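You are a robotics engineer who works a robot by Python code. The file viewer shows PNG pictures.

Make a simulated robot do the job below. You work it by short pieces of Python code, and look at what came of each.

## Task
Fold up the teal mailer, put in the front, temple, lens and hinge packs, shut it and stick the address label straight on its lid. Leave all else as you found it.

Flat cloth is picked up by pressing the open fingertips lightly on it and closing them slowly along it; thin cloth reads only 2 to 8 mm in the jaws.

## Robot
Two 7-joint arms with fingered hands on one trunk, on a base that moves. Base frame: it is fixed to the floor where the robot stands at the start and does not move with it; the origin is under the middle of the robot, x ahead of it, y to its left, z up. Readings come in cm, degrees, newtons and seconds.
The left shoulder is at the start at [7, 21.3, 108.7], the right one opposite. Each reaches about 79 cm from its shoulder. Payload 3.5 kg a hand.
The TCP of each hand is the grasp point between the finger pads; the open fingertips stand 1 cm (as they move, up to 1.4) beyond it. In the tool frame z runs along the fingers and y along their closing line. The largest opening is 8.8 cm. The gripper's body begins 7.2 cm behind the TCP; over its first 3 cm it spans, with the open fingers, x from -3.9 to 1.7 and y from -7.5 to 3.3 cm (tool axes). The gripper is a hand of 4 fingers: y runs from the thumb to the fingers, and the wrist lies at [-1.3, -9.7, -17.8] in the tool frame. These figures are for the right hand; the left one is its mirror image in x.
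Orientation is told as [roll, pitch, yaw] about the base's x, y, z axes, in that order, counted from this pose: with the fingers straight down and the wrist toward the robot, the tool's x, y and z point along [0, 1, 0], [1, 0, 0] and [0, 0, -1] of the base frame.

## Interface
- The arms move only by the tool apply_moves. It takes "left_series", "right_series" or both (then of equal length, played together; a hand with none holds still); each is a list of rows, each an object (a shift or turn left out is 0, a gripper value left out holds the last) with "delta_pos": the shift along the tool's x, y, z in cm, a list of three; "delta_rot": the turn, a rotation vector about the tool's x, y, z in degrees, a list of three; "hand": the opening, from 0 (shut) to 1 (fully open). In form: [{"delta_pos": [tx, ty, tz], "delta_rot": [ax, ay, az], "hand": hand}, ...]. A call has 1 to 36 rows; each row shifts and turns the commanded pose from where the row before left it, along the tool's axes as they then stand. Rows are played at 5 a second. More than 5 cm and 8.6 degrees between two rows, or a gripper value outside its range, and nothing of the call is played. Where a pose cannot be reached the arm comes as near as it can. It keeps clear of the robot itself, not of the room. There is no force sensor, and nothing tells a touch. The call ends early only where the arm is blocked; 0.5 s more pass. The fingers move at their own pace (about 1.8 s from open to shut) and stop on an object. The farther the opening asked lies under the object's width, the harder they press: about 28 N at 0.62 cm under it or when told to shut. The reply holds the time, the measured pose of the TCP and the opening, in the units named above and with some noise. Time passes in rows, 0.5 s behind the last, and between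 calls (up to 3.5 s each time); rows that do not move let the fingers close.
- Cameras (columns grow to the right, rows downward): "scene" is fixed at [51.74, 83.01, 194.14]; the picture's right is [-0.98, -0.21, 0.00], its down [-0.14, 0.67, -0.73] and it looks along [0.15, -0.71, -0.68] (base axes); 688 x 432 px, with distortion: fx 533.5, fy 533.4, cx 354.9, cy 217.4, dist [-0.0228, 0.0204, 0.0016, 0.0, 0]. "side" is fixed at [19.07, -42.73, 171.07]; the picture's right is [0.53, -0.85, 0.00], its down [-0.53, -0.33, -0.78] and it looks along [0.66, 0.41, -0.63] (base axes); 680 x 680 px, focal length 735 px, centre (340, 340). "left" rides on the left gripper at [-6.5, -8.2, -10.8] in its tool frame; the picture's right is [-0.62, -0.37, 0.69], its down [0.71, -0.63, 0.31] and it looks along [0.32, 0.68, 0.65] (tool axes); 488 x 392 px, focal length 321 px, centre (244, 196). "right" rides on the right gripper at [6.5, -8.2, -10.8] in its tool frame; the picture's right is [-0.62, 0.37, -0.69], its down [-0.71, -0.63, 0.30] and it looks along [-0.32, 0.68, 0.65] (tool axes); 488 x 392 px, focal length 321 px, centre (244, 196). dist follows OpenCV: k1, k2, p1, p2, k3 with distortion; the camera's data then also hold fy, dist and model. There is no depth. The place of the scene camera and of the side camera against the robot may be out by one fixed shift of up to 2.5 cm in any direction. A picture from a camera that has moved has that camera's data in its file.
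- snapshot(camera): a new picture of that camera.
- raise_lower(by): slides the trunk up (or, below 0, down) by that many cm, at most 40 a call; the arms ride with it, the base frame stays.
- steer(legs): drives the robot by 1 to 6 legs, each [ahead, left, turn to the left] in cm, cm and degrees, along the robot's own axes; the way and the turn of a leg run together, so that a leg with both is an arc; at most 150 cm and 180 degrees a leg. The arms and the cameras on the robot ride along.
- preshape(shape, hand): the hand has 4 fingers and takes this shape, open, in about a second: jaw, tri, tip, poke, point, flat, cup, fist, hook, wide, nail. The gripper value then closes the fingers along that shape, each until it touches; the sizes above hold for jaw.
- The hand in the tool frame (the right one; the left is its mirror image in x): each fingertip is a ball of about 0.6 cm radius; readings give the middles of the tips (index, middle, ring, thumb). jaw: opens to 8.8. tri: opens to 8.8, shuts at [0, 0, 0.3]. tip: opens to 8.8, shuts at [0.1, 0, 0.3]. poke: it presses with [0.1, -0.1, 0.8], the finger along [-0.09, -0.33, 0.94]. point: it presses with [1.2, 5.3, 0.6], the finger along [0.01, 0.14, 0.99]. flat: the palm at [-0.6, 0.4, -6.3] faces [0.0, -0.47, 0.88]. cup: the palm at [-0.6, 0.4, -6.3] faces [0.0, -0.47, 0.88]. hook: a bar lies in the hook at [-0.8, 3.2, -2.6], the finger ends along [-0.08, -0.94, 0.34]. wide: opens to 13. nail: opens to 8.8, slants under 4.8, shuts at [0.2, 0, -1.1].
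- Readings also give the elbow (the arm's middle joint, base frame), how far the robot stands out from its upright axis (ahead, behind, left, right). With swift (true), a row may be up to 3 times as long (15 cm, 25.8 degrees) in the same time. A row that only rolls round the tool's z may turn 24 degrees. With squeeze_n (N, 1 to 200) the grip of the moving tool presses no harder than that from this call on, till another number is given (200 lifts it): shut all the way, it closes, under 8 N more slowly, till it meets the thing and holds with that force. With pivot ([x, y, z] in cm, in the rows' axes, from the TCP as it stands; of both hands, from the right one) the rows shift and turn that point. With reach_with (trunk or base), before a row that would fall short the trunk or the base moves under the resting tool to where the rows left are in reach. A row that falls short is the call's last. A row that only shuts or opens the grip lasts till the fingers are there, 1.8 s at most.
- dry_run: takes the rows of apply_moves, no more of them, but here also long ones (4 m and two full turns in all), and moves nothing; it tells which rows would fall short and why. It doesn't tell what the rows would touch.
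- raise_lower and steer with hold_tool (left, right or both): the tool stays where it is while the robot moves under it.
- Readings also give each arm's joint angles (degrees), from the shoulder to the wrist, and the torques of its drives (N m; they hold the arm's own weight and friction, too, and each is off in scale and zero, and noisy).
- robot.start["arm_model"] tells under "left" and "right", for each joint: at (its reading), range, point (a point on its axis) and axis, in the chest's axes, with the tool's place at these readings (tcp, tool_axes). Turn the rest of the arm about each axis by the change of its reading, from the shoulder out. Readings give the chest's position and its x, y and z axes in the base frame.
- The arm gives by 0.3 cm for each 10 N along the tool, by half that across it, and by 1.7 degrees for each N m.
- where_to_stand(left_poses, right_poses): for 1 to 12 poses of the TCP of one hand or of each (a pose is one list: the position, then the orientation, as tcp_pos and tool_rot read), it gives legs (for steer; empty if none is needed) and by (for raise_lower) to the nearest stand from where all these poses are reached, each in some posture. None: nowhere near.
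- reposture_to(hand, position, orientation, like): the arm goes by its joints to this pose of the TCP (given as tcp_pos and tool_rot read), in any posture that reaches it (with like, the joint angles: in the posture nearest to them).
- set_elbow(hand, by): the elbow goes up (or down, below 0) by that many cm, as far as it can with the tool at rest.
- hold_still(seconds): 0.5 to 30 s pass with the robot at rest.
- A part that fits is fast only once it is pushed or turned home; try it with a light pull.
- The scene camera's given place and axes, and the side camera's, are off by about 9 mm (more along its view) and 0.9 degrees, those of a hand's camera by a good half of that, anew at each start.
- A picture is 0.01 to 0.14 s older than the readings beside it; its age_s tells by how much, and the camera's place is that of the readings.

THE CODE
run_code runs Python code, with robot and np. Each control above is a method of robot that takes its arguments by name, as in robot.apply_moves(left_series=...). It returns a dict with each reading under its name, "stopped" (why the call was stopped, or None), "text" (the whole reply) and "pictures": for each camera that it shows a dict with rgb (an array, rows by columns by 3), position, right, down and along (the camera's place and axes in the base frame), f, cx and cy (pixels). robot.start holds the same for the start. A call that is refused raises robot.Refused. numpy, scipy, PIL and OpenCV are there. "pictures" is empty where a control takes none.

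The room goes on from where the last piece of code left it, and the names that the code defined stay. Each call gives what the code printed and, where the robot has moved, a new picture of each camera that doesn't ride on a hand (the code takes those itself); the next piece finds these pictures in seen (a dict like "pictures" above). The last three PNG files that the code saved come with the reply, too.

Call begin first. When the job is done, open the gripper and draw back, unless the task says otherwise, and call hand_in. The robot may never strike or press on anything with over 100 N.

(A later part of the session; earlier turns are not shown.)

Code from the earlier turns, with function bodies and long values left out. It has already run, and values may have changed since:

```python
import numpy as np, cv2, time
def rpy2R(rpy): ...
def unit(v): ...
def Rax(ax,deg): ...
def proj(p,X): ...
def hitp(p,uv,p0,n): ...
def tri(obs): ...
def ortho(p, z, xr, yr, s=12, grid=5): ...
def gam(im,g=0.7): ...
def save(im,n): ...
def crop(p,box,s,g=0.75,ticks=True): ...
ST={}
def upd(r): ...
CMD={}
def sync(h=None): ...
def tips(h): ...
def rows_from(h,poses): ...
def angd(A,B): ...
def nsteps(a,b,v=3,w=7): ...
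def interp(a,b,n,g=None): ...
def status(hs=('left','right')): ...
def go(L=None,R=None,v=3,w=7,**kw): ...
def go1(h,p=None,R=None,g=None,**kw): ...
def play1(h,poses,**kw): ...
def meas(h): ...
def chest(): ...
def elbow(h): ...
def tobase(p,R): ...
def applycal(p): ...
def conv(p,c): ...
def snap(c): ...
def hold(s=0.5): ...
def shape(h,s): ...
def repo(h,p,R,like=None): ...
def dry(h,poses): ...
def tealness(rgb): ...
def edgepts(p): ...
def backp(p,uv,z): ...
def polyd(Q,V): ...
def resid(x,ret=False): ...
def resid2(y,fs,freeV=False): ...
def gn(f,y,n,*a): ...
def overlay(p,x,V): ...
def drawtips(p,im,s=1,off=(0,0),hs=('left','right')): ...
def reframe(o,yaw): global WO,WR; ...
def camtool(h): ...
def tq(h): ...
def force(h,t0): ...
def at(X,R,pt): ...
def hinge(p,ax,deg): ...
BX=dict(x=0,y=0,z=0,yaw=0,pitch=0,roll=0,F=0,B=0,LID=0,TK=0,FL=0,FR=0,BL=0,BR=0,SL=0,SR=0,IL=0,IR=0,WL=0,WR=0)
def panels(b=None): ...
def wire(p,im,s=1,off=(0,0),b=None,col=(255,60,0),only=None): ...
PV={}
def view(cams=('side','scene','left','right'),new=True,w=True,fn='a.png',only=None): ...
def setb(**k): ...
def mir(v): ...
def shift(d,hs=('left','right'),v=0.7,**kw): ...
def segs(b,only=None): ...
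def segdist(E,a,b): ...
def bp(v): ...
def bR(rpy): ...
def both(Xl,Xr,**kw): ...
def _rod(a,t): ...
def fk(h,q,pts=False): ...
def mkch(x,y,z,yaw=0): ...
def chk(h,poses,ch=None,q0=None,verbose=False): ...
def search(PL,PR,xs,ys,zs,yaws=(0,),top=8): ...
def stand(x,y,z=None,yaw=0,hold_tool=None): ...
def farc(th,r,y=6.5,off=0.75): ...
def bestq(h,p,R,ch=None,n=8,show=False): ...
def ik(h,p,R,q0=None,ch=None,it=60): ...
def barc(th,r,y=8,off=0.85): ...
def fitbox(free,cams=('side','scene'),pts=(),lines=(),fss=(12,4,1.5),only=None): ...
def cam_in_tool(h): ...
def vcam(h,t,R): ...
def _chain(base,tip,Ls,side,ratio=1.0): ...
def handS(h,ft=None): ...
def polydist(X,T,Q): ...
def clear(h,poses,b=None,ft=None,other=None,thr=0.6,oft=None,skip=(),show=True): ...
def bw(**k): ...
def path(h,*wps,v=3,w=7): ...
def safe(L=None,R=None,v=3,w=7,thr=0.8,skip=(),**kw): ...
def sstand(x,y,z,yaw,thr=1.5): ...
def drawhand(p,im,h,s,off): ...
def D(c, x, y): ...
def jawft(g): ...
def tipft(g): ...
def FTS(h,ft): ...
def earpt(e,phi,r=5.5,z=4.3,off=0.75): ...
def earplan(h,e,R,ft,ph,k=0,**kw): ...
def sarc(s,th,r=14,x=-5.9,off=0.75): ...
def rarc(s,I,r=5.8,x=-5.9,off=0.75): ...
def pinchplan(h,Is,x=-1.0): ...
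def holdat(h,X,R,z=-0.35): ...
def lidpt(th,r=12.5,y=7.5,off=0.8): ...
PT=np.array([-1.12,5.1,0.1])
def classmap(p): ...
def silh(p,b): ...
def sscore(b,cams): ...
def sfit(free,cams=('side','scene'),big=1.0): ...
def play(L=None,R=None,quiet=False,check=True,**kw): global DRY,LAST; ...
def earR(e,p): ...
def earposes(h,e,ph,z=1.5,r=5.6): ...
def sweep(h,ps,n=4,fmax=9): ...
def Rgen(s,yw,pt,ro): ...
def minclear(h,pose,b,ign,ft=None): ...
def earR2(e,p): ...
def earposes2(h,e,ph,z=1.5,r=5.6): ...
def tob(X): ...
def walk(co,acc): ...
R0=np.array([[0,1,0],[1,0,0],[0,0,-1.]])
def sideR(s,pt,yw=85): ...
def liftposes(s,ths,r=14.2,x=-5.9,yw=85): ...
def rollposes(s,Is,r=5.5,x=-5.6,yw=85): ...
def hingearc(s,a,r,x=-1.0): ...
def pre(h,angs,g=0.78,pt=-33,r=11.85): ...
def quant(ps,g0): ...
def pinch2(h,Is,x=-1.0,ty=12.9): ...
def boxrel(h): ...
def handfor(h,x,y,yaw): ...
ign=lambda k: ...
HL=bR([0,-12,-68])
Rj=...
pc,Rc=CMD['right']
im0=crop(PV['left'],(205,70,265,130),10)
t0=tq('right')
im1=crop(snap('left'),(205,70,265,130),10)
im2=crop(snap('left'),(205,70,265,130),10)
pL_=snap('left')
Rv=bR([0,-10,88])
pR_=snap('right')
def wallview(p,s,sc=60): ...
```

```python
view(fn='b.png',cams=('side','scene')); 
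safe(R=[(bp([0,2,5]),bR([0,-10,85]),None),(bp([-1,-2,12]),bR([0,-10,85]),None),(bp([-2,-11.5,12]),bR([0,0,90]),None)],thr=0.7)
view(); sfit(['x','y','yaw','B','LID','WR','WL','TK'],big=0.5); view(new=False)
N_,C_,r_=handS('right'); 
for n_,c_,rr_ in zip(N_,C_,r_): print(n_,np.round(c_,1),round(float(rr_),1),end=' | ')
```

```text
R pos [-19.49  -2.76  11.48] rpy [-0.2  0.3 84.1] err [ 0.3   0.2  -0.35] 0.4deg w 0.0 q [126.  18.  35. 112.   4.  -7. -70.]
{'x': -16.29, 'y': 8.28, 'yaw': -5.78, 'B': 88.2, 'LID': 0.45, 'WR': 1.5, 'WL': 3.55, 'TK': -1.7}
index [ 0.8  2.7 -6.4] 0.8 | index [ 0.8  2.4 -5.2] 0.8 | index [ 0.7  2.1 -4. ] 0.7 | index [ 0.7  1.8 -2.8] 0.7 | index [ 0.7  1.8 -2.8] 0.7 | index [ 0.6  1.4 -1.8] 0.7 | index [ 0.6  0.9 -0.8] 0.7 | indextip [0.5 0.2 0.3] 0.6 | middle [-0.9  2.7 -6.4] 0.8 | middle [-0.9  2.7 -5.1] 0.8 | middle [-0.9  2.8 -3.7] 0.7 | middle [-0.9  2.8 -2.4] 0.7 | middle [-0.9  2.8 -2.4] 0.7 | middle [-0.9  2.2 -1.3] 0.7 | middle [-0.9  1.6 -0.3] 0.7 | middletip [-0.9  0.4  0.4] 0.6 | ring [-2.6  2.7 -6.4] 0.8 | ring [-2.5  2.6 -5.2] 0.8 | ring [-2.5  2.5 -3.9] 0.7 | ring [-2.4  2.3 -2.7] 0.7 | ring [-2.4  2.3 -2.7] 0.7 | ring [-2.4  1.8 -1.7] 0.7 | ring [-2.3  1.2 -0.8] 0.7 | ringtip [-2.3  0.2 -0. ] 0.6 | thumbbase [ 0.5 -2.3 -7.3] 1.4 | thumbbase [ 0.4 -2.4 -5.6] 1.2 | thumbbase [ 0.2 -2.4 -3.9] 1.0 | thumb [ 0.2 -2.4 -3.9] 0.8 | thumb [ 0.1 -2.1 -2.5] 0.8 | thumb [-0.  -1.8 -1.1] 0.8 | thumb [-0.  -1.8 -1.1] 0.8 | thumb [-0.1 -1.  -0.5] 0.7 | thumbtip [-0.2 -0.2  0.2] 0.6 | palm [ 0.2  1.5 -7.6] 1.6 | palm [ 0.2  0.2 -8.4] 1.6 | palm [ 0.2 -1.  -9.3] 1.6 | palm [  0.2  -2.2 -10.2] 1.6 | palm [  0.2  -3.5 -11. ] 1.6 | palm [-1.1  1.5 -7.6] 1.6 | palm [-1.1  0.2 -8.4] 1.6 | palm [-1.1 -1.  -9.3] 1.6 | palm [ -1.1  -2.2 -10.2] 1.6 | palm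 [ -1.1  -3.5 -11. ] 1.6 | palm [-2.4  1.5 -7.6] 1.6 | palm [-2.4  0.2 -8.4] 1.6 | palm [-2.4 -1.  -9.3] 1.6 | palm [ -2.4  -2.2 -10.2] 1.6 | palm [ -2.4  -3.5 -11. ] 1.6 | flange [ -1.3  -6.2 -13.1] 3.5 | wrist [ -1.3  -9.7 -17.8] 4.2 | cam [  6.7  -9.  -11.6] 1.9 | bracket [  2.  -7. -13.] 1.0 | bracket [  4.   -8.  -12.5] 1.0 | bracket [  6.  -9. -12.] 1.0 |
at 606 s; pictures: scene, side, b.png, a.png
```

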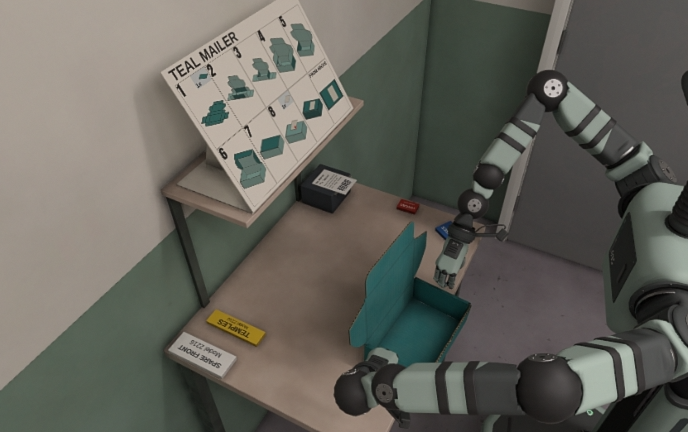

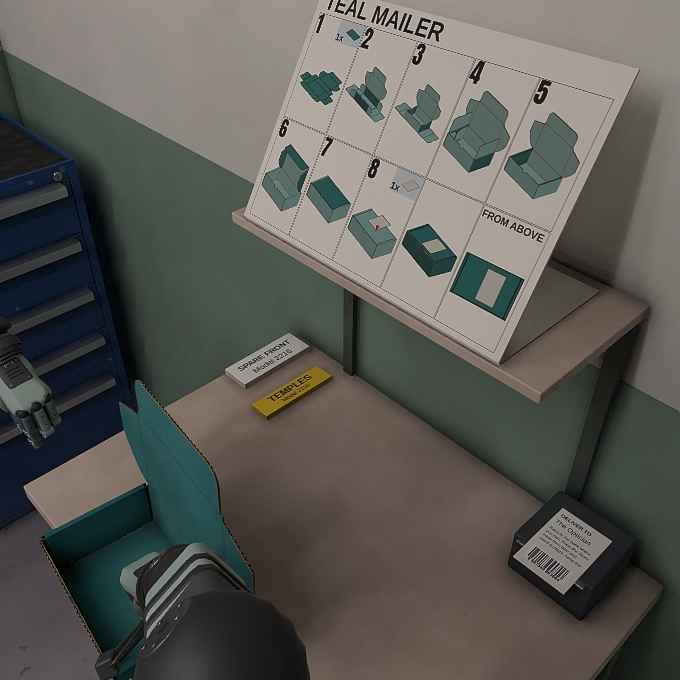

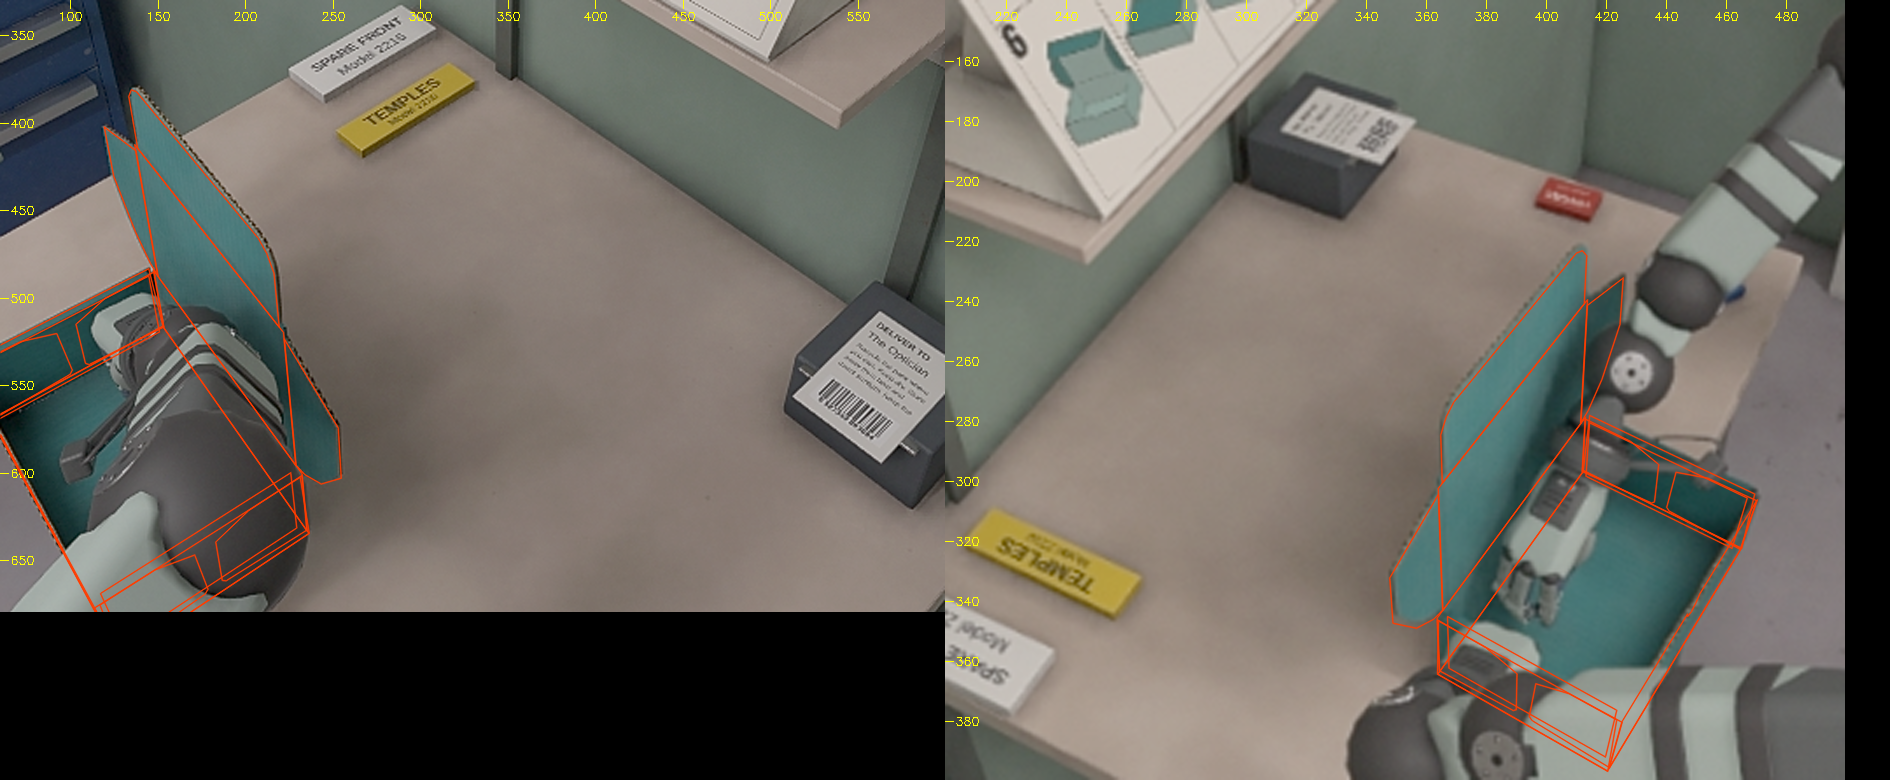

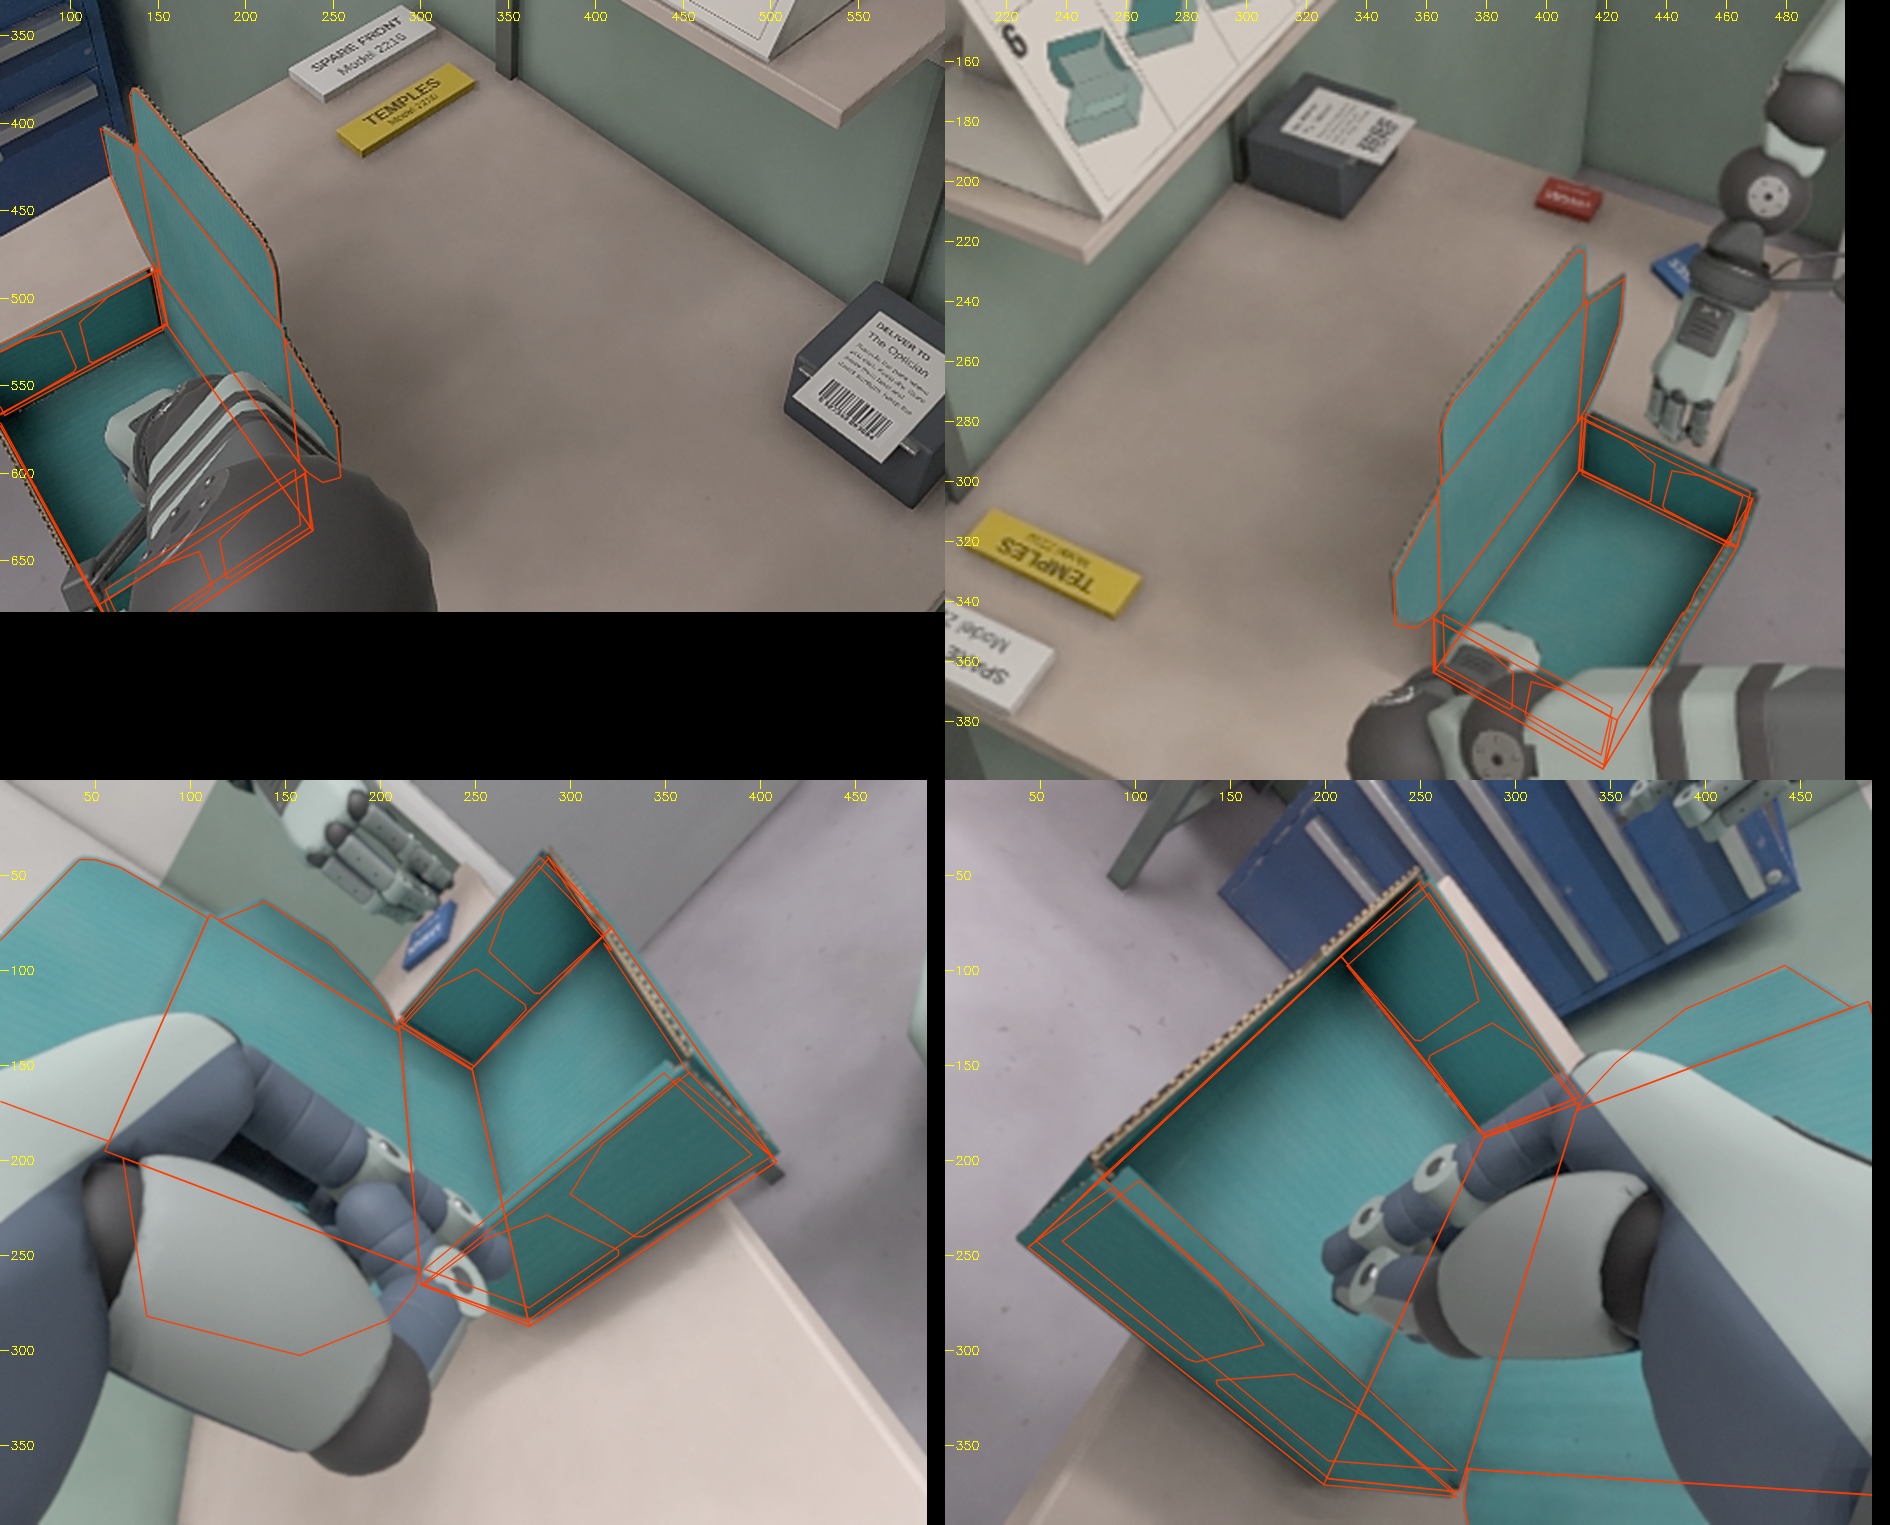

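```python
setb(x=-16.6,y=8.28,yaw=-5.78,B=87.7,LID=0,WR=0,WL=0,TK=0)
BXnow=dict(BX)
setb(x=-8,y=3,yaw=0)
def tuckpt(T,r=5.3,y=7.5,off=0.8,b=None):
    b=dict(b or BX,TK=T); Q=panels(b)['TK'][1]; c=(Q[0]+Q[7])/2; e=unit(Q[0]-Q[7]); d=unit((Q[3]+Q[4])/2-c); n=np.cross(e,d)
    return c+e*y+d*r+n*off
def wingpt(s,W,d=5.0,u=7.5,off=0.8,b=None):
    k='WL' if s>0 else 'WR'; b=dict(b or BX); b[k]=W; P=panels(b); Q=P[k][1]; L=P['LID'][1]
    eu=unit(Q[5]-Q[0]); ed=unit((Q[3]-Q[0])-((Q[3]-Q[0])@eu)*eu); n=np.cross(ed,eu)*s
    return Q[0]+eu*u+ed*d+n*off
print([ (tuckpt(T)-[-8,3,0]).round(1) for T in(0,45,90,120)])
print([ (wingpt(s,W)-[-8,3,0]).round(1) for s in(1,-1) for W in(0,90,135)])
ftP=FTS('left','point'); Pk=FTS('right','poke')[0]
HRs=Rgen(-1,90,-19,0); holdR=(at(bp([2.65,5,0.55]),HRs,Pk),HRs)
clear('right',[holdR],ft=FTS('right','poke'),thr=2,other=(np.array([0,60,30.]),R0))
def opt(ptf,key,angs,b0,yws,pts,ros,oth):
    for A in angs:
        b=dict(b0); b[key]=max(A,0); out=[]
        for yw in yws:
            for pt in pts:
                for ro in ros:
                    Rq=Rgen(1,yw,pt,ro); ps=(at(ptf(A),Rq,PT),Rq)
                    res=clear('left',[ps],b,ft=ftP,other=oth,oft=FTS('right','poke'),thr=3,show=False)
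                    v=[(x[0]+(0.9 if k==(key,'index') else 0),k) for k,x in res.items() if k!=(key,'indextip')]
                    out.append((round(float(min(v)[0]),1),yw,pt,ro,min(v)[1]))
        out.sort(key=lambda t:-t[0]); print(key,A,out[:5])
opt(tuckpt,'TK',(0,45,90,120),BX,(60,75,90,105),(-30,-45,-60),(-20,0,20),holdR)
opt(lambda A:wingpt(1,A),'WL',(0,45,90,135),dict(BX,TK=78),(45,60,75,90,105),(-40,-55),(-20,0,20),holdR)
BX.update(BXnow)
```

```text
[array([ 9.3,  7.5, 26.8]), array([ 5.3,  7.5, 26. ]), array([ 3.1,  7.5, 22.6]), array([ 3.3,  7.5, 19.8])]
[array([ 8.8, 15.8, 14.6]), array([ 3. , 11.6, 14.8]), array([ 3.9,  7.8, 14.8]), array([  8.8, -15.8,  14.6]), array([  3. , -11.6,  14.8]), array([ 3.9, -7.8, 14.8])]
right B-flange 1.7@0; B-palm 1.1@0; B-ring 1.4@0; B-ringtip 2.0@0; IR-cam 1.8@0; LID-flange 0.1@0; LID-palm 0.9@0; LID-ring 1.4@0; LID-wrist -0.4@0; WR-wrist -0.4@0; base-index 1.0@0; base-indextip -0.1@0; base-thumb 1.0@0; table-index 1.3@0; table-indextip 0.1@0; table-thumb 1.2@0
TK 0 [(1.0, 105, -30, 20, ('TK', 'thumbtip')), (0.9, 105, -30, 0, ('TK', 'thumbtip')), (0.9, 105, -60, -20, ('TK', 'thumbtip')), (0.7, 105, -30, -20, ('TK', 'index')), (0.7, 105, -45, -20, ('TK', 'thumbtip'))]
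TK 45 [(1.1, 105, -30, 0, ('TK', 'thumbtip')), (1.1, 105, -30, 20, ('TK', 'thumb')), (1.0, 105, -30, -20, ('TK', 'thumbtip')), (0.9, 90, -30, 20, ('TK', 'thumb')), (0.8, 60, -30, 20, ('TK', 'thumbtip'))]
TK 90 [(1.6, 60, -30, 20, ('TK', 'thumbtip')), (1.4, 75, -30, 20, ('TK', 'thumbtip')), (1.2, 60, -30, 0, ('TK', 'thumbtip')), (1.1, 60, -45, 20, ('TK', 'thumbtip')), (1.1, 75, -30, 0, ('TK', 'thumbtip'))]
TK 120 [(1.8, 60, -30, 0, ('TK', 'thumbtip')), (1.8, 60, -30, 20, ('TK', 'index')), (1.7, 60, -45, 20, ('TK', 'middle')), (1.5, 75, -30, 0, ('TK', 'middle')), (1.4, 60, -30, -20, ('TK', 'thumbtip'))]
WL 0 [(1.4, 105, -40, 20, ('WL', 'index')), (1.4, 105, -55, 20, ('WL', 'index')), (1.3, 90, -40, 20, ('WL', 'index')), (1.2, 90, -55, 20, ('WL', 'index')), (1.2, 105, -55, 0, ('WL', 'index'))]
WL 45 [(1.9, 105, -55, 20, ('WL', 'index')), (1.8, 90, -55, 20, ('WL', 'index')), (1.8, 105, -40, 20, ('WL', 'index')), (1.8, 105, -55, 0, ('WL', 'index')), (1.7, 90, -40, 20, ('WL', 'index'))]
WL 90 [(1.9, 75, -55, -20, ('WL', 'index')), (1.9, 75, -55, 0, ('WL', 'index')), (1.9, 75, -55, 20, ('WL', 'index')), (1.9, 90, -55, -20, ('WL', 'index')), (1.9, 90, -55, 0, ('WL', 'index'))]
WL 135 [(2.0, 45, -55, -20, ('WL', 'index')), (2.0, 60, -55, -20, ('WL', 'index')), (1.9, 45, -40, -20, ('WL', 'index')), (1.9, 45, -55, 0, ('WL', 'index')), (1.9, 60, -40, -20, ('WL', 'index'))]
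at 606 s; pictures: none, as the robot has not moved
```

```python
def tuckposes(Ts,r=5.3,y=8.3):
    out=[]
    for T in Ts:
        Rq=Rgen(1,np.interp(T,[0,45,90,120],[100,98,72,62]),-32,12); out.append((at(tuckpt(T,r=r,y=y),Rq,PT),Rq))
    return out
def wingposes(s,Ws,d=5.0,u=7.3):
    out=[]
    for W in Ws:
        Rq=Rgen(s,np.interp(W,[0,45,90,135],[95,90,75,55]),-50,np.interp(W,[0,45,90,135],[18,12,0,-10])); out.append((at(wingpt(s,W,d=d,u=u),Rq,PT*[s,1,1]),Rq))
    return out
setb(x=-8,y=3,yaw=0)
PLs=tuckposes([-15,0,60,120])+wingposes(1,[-15,60,135]); PRs=[holdR]
search(PLs,PRs,[-62,-56,-50],[0,8,16,24],[35,42,49],yaws=(0,-12,-24),top=8)
BX.update(BXnow)
```

```text
[30.8, 30.8, 57.4, -50.0, 24.0, 42.0, 0.0]
[28.5, 28.5, 39.6, -50.0, 24.0, 49.0, -12.0]
[28.4, 28.4, 42.6, -56.0, 24.0, 35.0, -12.0]
[26.2, 26.2, 54.0, -50.0, 24.0, 35.0, 0.0]
[25.6, 25.6, 55.9, -50.0, 16.0, 42.0, 0.0]
[24.4, 24.4, 33.1, -50.0, 16.0, 49.0, -12.0]
[24.4, 24.4, 27.6, -56.0, 8.0, 35.0, -12.0]
[24.2, 24.2, 36.2, -56.0, 16.0, 35.0, -12.0]
at 606 s; pictures: none, as the robot has not moved
```

```python
print({k:v for k,v in ST.items() if 'stand' in k or 'out' in k})
safe(L=[(np.array([-27,24,15.]),rpy2R([0,-10,-70]),None)],R=[(np.array([-27,-8,14.]),rpy2R([0,-5,85]),None)])
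sstand(-58,5,36,0)
shape('left','jaw'); 
RjL=bR([0,0,-90]); RjR=bR([0,0,90])
aL=(bp([-1,11.5,11]),RjL,0.5); aR=(bp([-1,-11.5,11]),RjR,0.5)
print(chk('left',path('left',aL)),chk('right',path('right',aR)))
safe(L=[aL],R=[aR])
view()
```

```text
{'stands out': [61.3, 26.5, 47.5, 35.7], "left joints allow a turn about the tool's z of": [130.0, -220.0], "right joints allow a turn about the tool's z of": [110.0, -120.0], 'left hand out of reach, approached as far as the arm can': 'row 11 (row 11: joint 4 at its end (1 is at the shoulder); short by 1.3 cm and 4.0 degrees)'}
L pos [-26.79  24.29  15.14] rpy [ -0.2 -10.2 -70. ] err [0.21 0.29 0.14] 0.3deg w 0.0 q [ 138.   66.   27.  106.   28.  -44. -119.]
R pos [-26.83  -7.81  13.69] rpy [ 0.1 -4.7 85. ] err [ 0.17  0.19 -0.31] 0.3deg w 0.0 q [134.  32.  31. 134.   3.   2. -76.]
chest [-57.85   5.2   35.87]
L pos [-15.21  32.01  15.67] rpy [ -0.2 -10.2 -81. ] err [0. 0. 0.] 0.0deg w 0.0 q [ 138.   66.   28.  106.   29.  -44. -119.]
R pos [-21.25   0.59  14.33] rpy [ 0.2 -4.6 74.3] err [0. 0. 0.] 0.0deg w 0.0 q [134.  32.  32. 133.   3.   2. -76.]
33.164607891178036 16.501147073434794
L pos [-16.18  19.68  10.83] rpy [  0.1   0.2 -95.6] err [ 0.26 -0.14 -0.  ] 0.3deg w 4.39 q [ 123.   42.   37.  111.   20.  -30. -112.]
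R pos [-18.76  -2.88  10.42] rpy [-0.2 -0.1 84.2] err [-0.01  0.18 -0.41] 0.2deg w 4.34 q [129.  30.  27. 123.   3. -10. -90.]
at 619 s; pictures: scene, side, a.png
```

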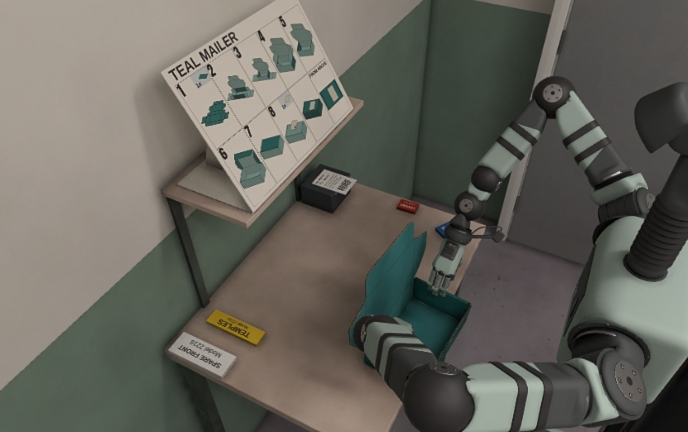

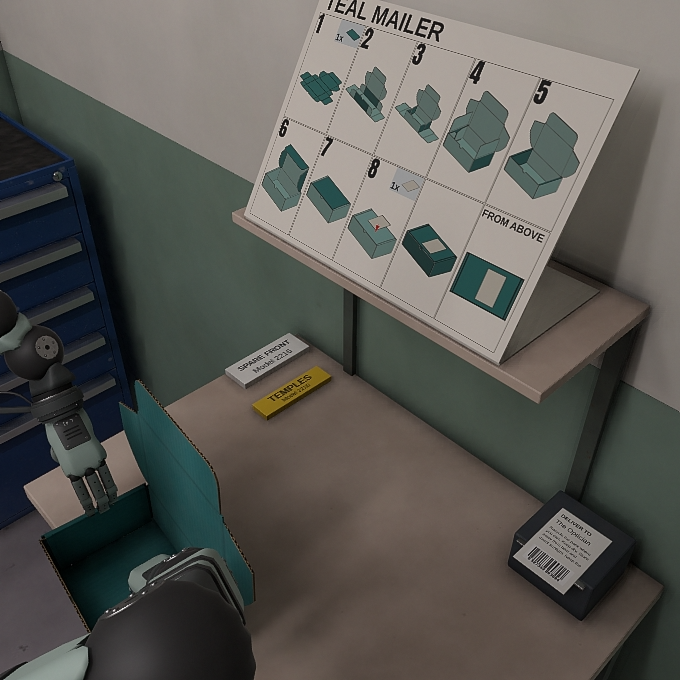

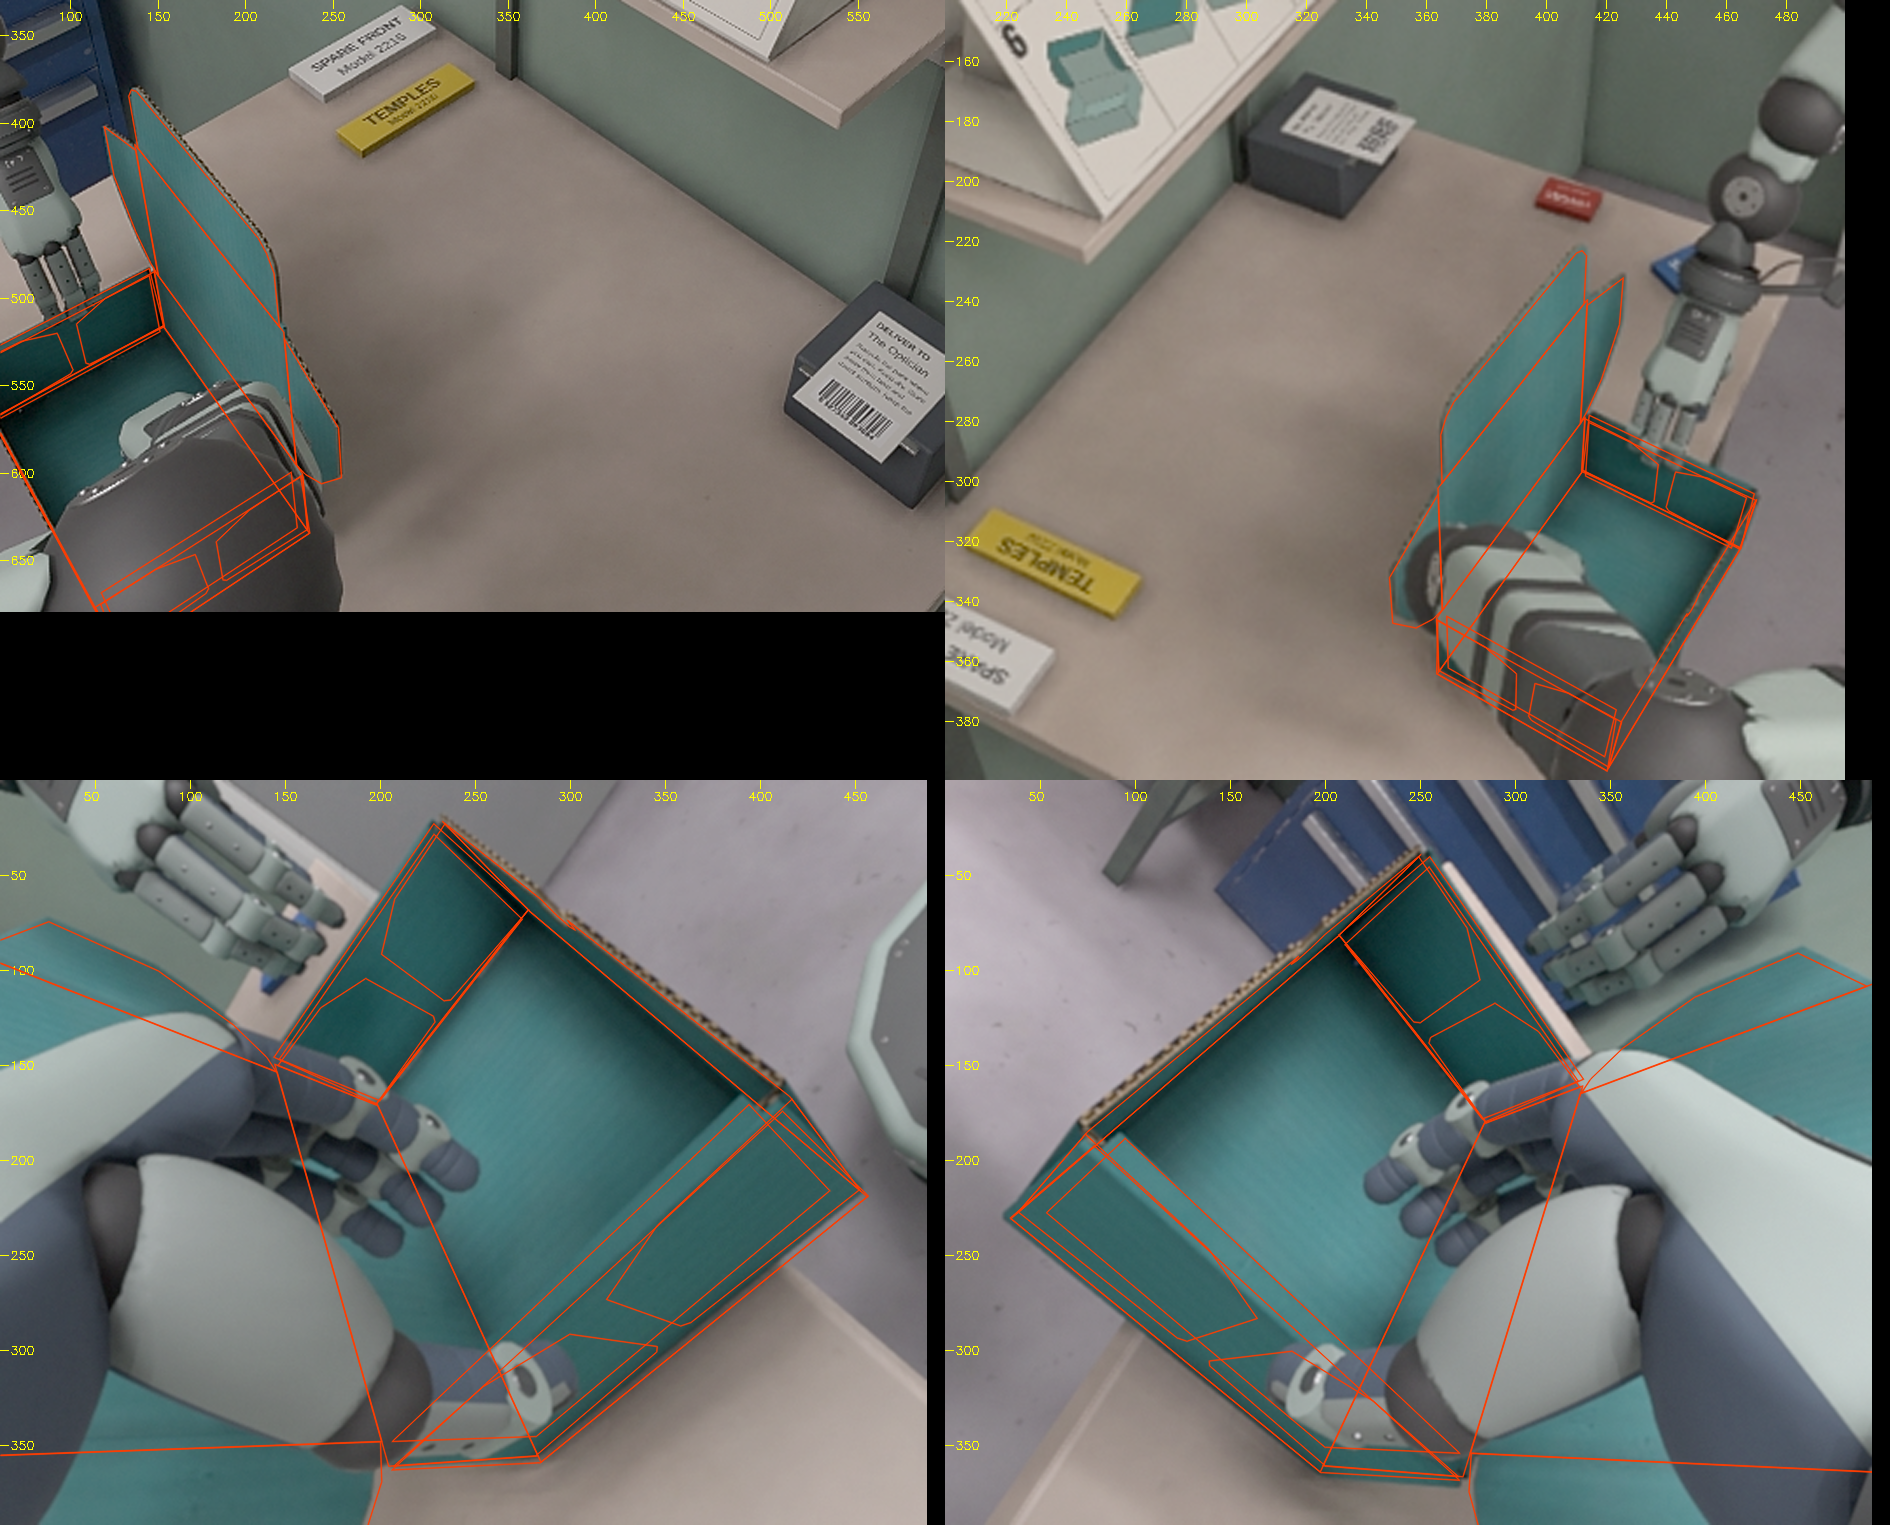

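```python
go(L=(bp([-1,11.5,2.8]),RjL,None),R=(bp([-1,-11.5,2.9]),RjR,None),v=2)
go(L=(None,None,0.0),R=(None,None,0.0),squeeze_n=18); hold(0.5); status()
pl,Rl_=handfor('left',-9,3,0); pr,Rr_=handfor('right',-9,3,0)
go(L=(pl,Rl_,None),R=(pr,Rr_,None),v=0.8,w=1)
go(L=(None,None,0.45),R=(None,None,0.45))
go(L=(pl+[0,0,8],Rl_,None),R=(pr+[0,0,8],Rr_,None),v=2)
setb(x=-9,y=3,yaw=0); view(); sfit(['x','y','yaw','B'],big=0.5); view(new=False)
```

```text
L pos [-16.4   19.67   2.66] rpy [  0.1   0.2 -95.6] err [ 0.03 -0.16  0.03] 0.3deg w 4.39 q [ 109.   40.   36.  106.   14.  -24. -118.]
R pos [-18.87  -3.05   2.47] rpy [-0.2 -0.1 84.3] err [-0.12  0.01 -0.26] 0.2deg w 4.34 q [114.  28.  25. 117.  -3.  -4. -97.]
L pos [-16.37  19.64   2.6 ] rpy [  0.1   0.1 -95.8] err [ 0.07 -0.18 -0.03] 0.1deg w 0.36 q [ 109.   40.   36.  106.   14.  -24. -118.]
R pos [-18.66  -2.91   2.54] rpy [-0.2 -0.1 84.3] err [ 0.09  0.16 -0.19] 0.2deg w 0.3 q [114.  28.  25. 117.  -3.  -4. -97.]
L pos [-16.37  19.65   2.61] rpy [  0.1   0.1 -95.8] err [ 0.07 -0.17 -0.02] 0.1deg w 0.35 q [ 109.   40.   36.  106.   14.  -24. -118.]
R pos [-18.67  -2.91   2.54] rpy [-0.2 -0.1 84.3] err [ 0.08  0.15 -0.19] 0.2deg w 0.3 q [114.  28.  25. 117.  -3.  -4. -97.]
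L pos [-9.82 14.31  2.84] rpy [  0.    0.1 -90. ] err [ 0.18 -0.19  0.21] 0.1deg w 0.36 q [ 104.   28.   42.   91.   13.  -26. -107.]
R pos [-9.94 -8.47  2.59] rpy [-0.1 -0.1 89.8] err [ 0.06  0.03 -0.14] 0.2deg w 0.28 q [ 111.   28.   24.   93.   -4.  -29. -102.]
L pos [-9.95 14.31  2.81] rpy [ -0.    0.1 -89.9] err [ 0.05 -0.19  0.18] 0.1deg w 3.99 q [ 104.   29.   42.   92.   13.  -26. -107.]
R pos [-10.    -8.21   2.65] rpy [-0.1 -0.1 89.8] err [ 0.    0.29 -0.08] 0.2deg w 3.8 q [ 111.   28.   24.   93.   -4.  -28. -102.]
L pos [-10.15  14.61  10.66] rpy [  0.1   0.1 -89.8] err [-0.15  0.11  0.03] 0.2deg w 3.99 q [ 115.   32.   45.   98.   19.  -30. -103.]
R pos [-9.98 -8.67 10.49] rpy [-0.1 -0.1 89.8] err [ 0.02 -0.17 -0.24] 0.2deg w 3.8 q [124.  30.  23.  99.  -1. -34. -98.]
{'x': -8.93, 'y': 3.16, 'yaw': -0.22, 'B': 87.55}
at 631 s; pictures: scene, side, a.png
```

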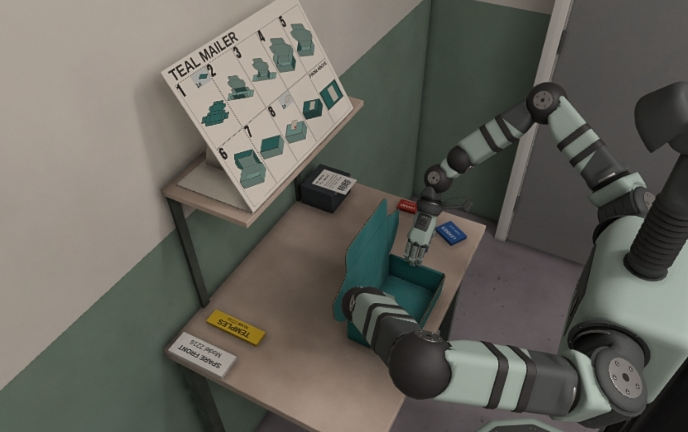

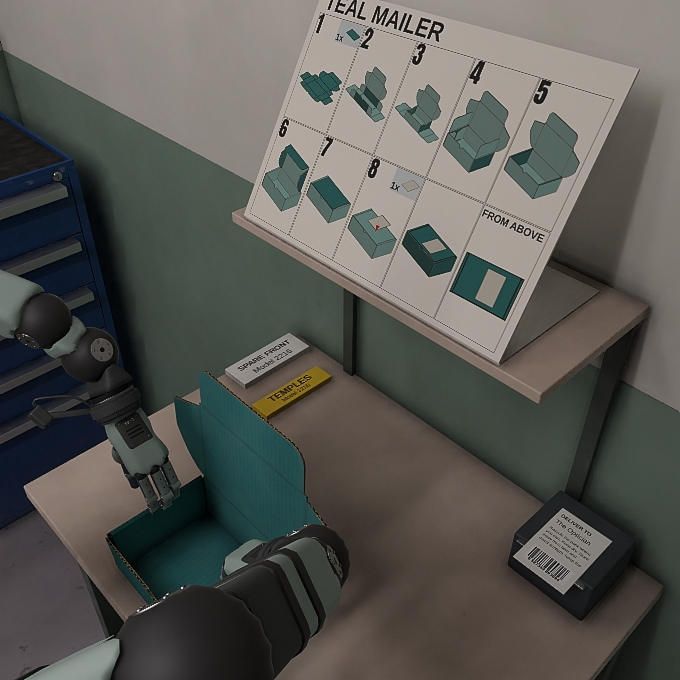

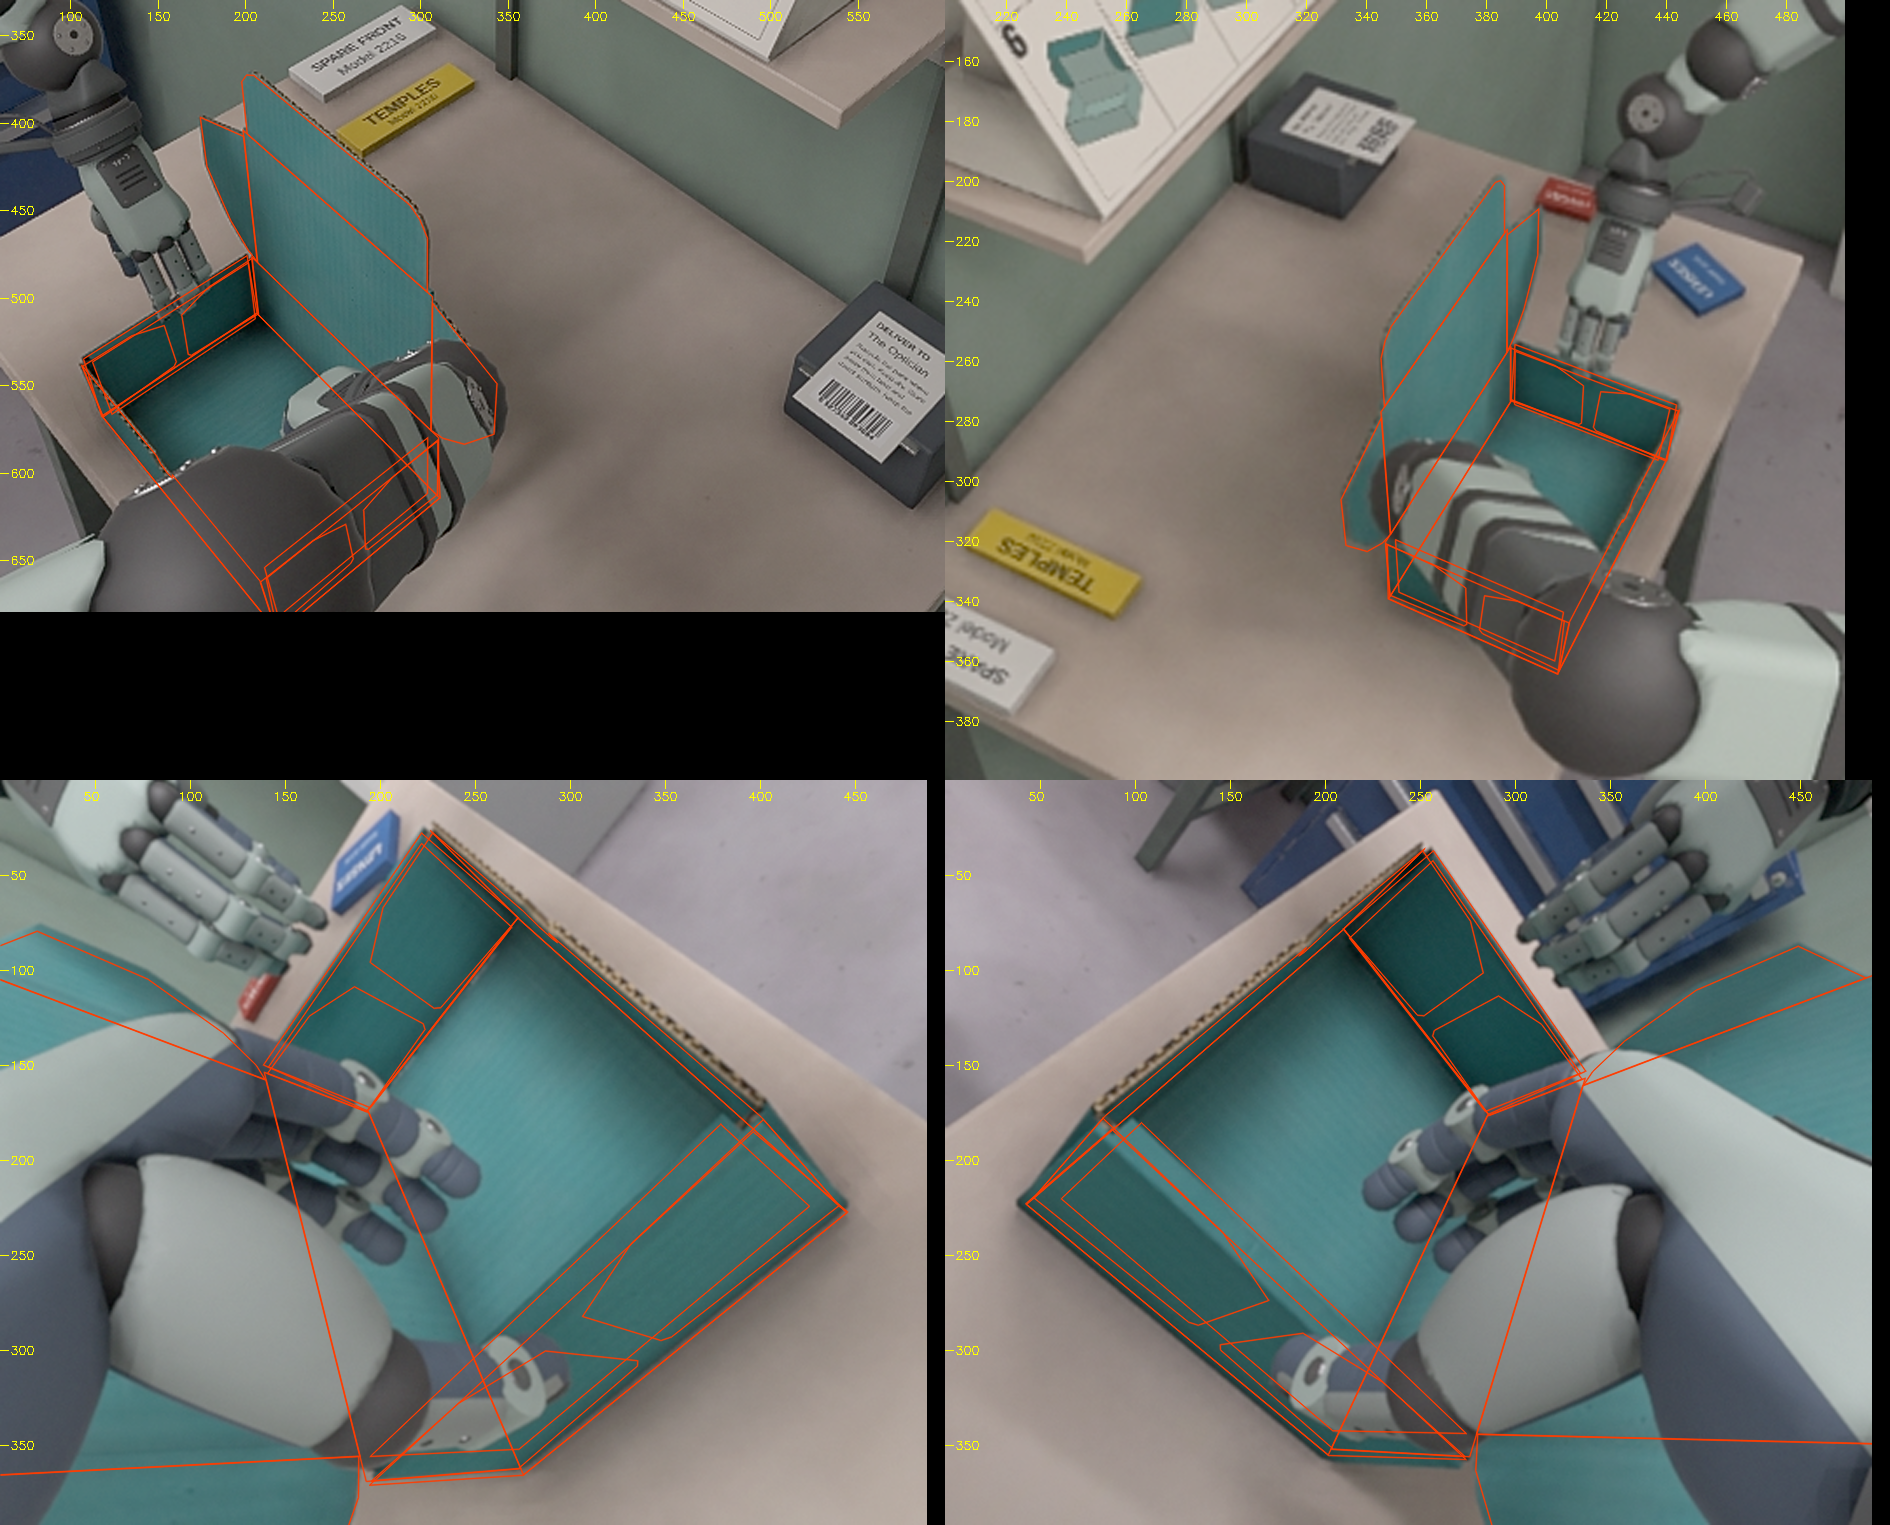

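```python
setb(x=-9.0,y=3.1,yaw=-0.2,B=87.6)
HRs=Rgen(-1,90,-19,0); holdR=(at(bp([2.5,5,0.55]),HRs,Pk),HRs)
PLs=tuckposes([-15,0,60,120])+wingposes(1,[-15,60,135]); PRs=[holdR]
search(PLs,PRs,[-57,-54],[16,20,24],[38,42],yaws=(0,-6,-12),top=6)
safe(L=[(np.array([-14,22,16.]),rpy2R([0,-20,-85]),None)],R=[(np.array([-16,-14,14.]),rpy2R([0,-10,85]),None)])
shape('left','point'); shape('right','poke')
```

```text
[30.1, 30.1, 40.6, -57.0, 24.0, 38.0, -12.0]
[29.1, 29.1, 48.3, -54.0, 20.0, 42.0, -6.0]
[29.0, 29.0, 54.5, -54.0, 24.0, 38.0, -6.0]
[28.5, 28.5, 51.5, -54.0, 24.0, 42.0, -6.0]
[28.3, 28.3, 59.9, -54.0, 20.0, 38.0, 0.0]
[27.5, 27.5, 37.6, -57.0, 20.0, 38.0, -12.0]
L pos [-14.11  21.88  15.78] rpy [ -0.1 -19.9 -84.8] err [-0.11 -0.12 -0.22] 0.2deg w 3.99 q [ 122.   60.   41.  109.   12.  -39. -109.]
R pos [-16.   -13.76  13.72] rpy [  0.  -10.2  85.1] err [ 0.    0.24 -0.28] 0.2deg w 3.8 q [ 139.   49.   13.  114.   -1.  -34. -105.]
at 635 s; pictures: scene, side
```

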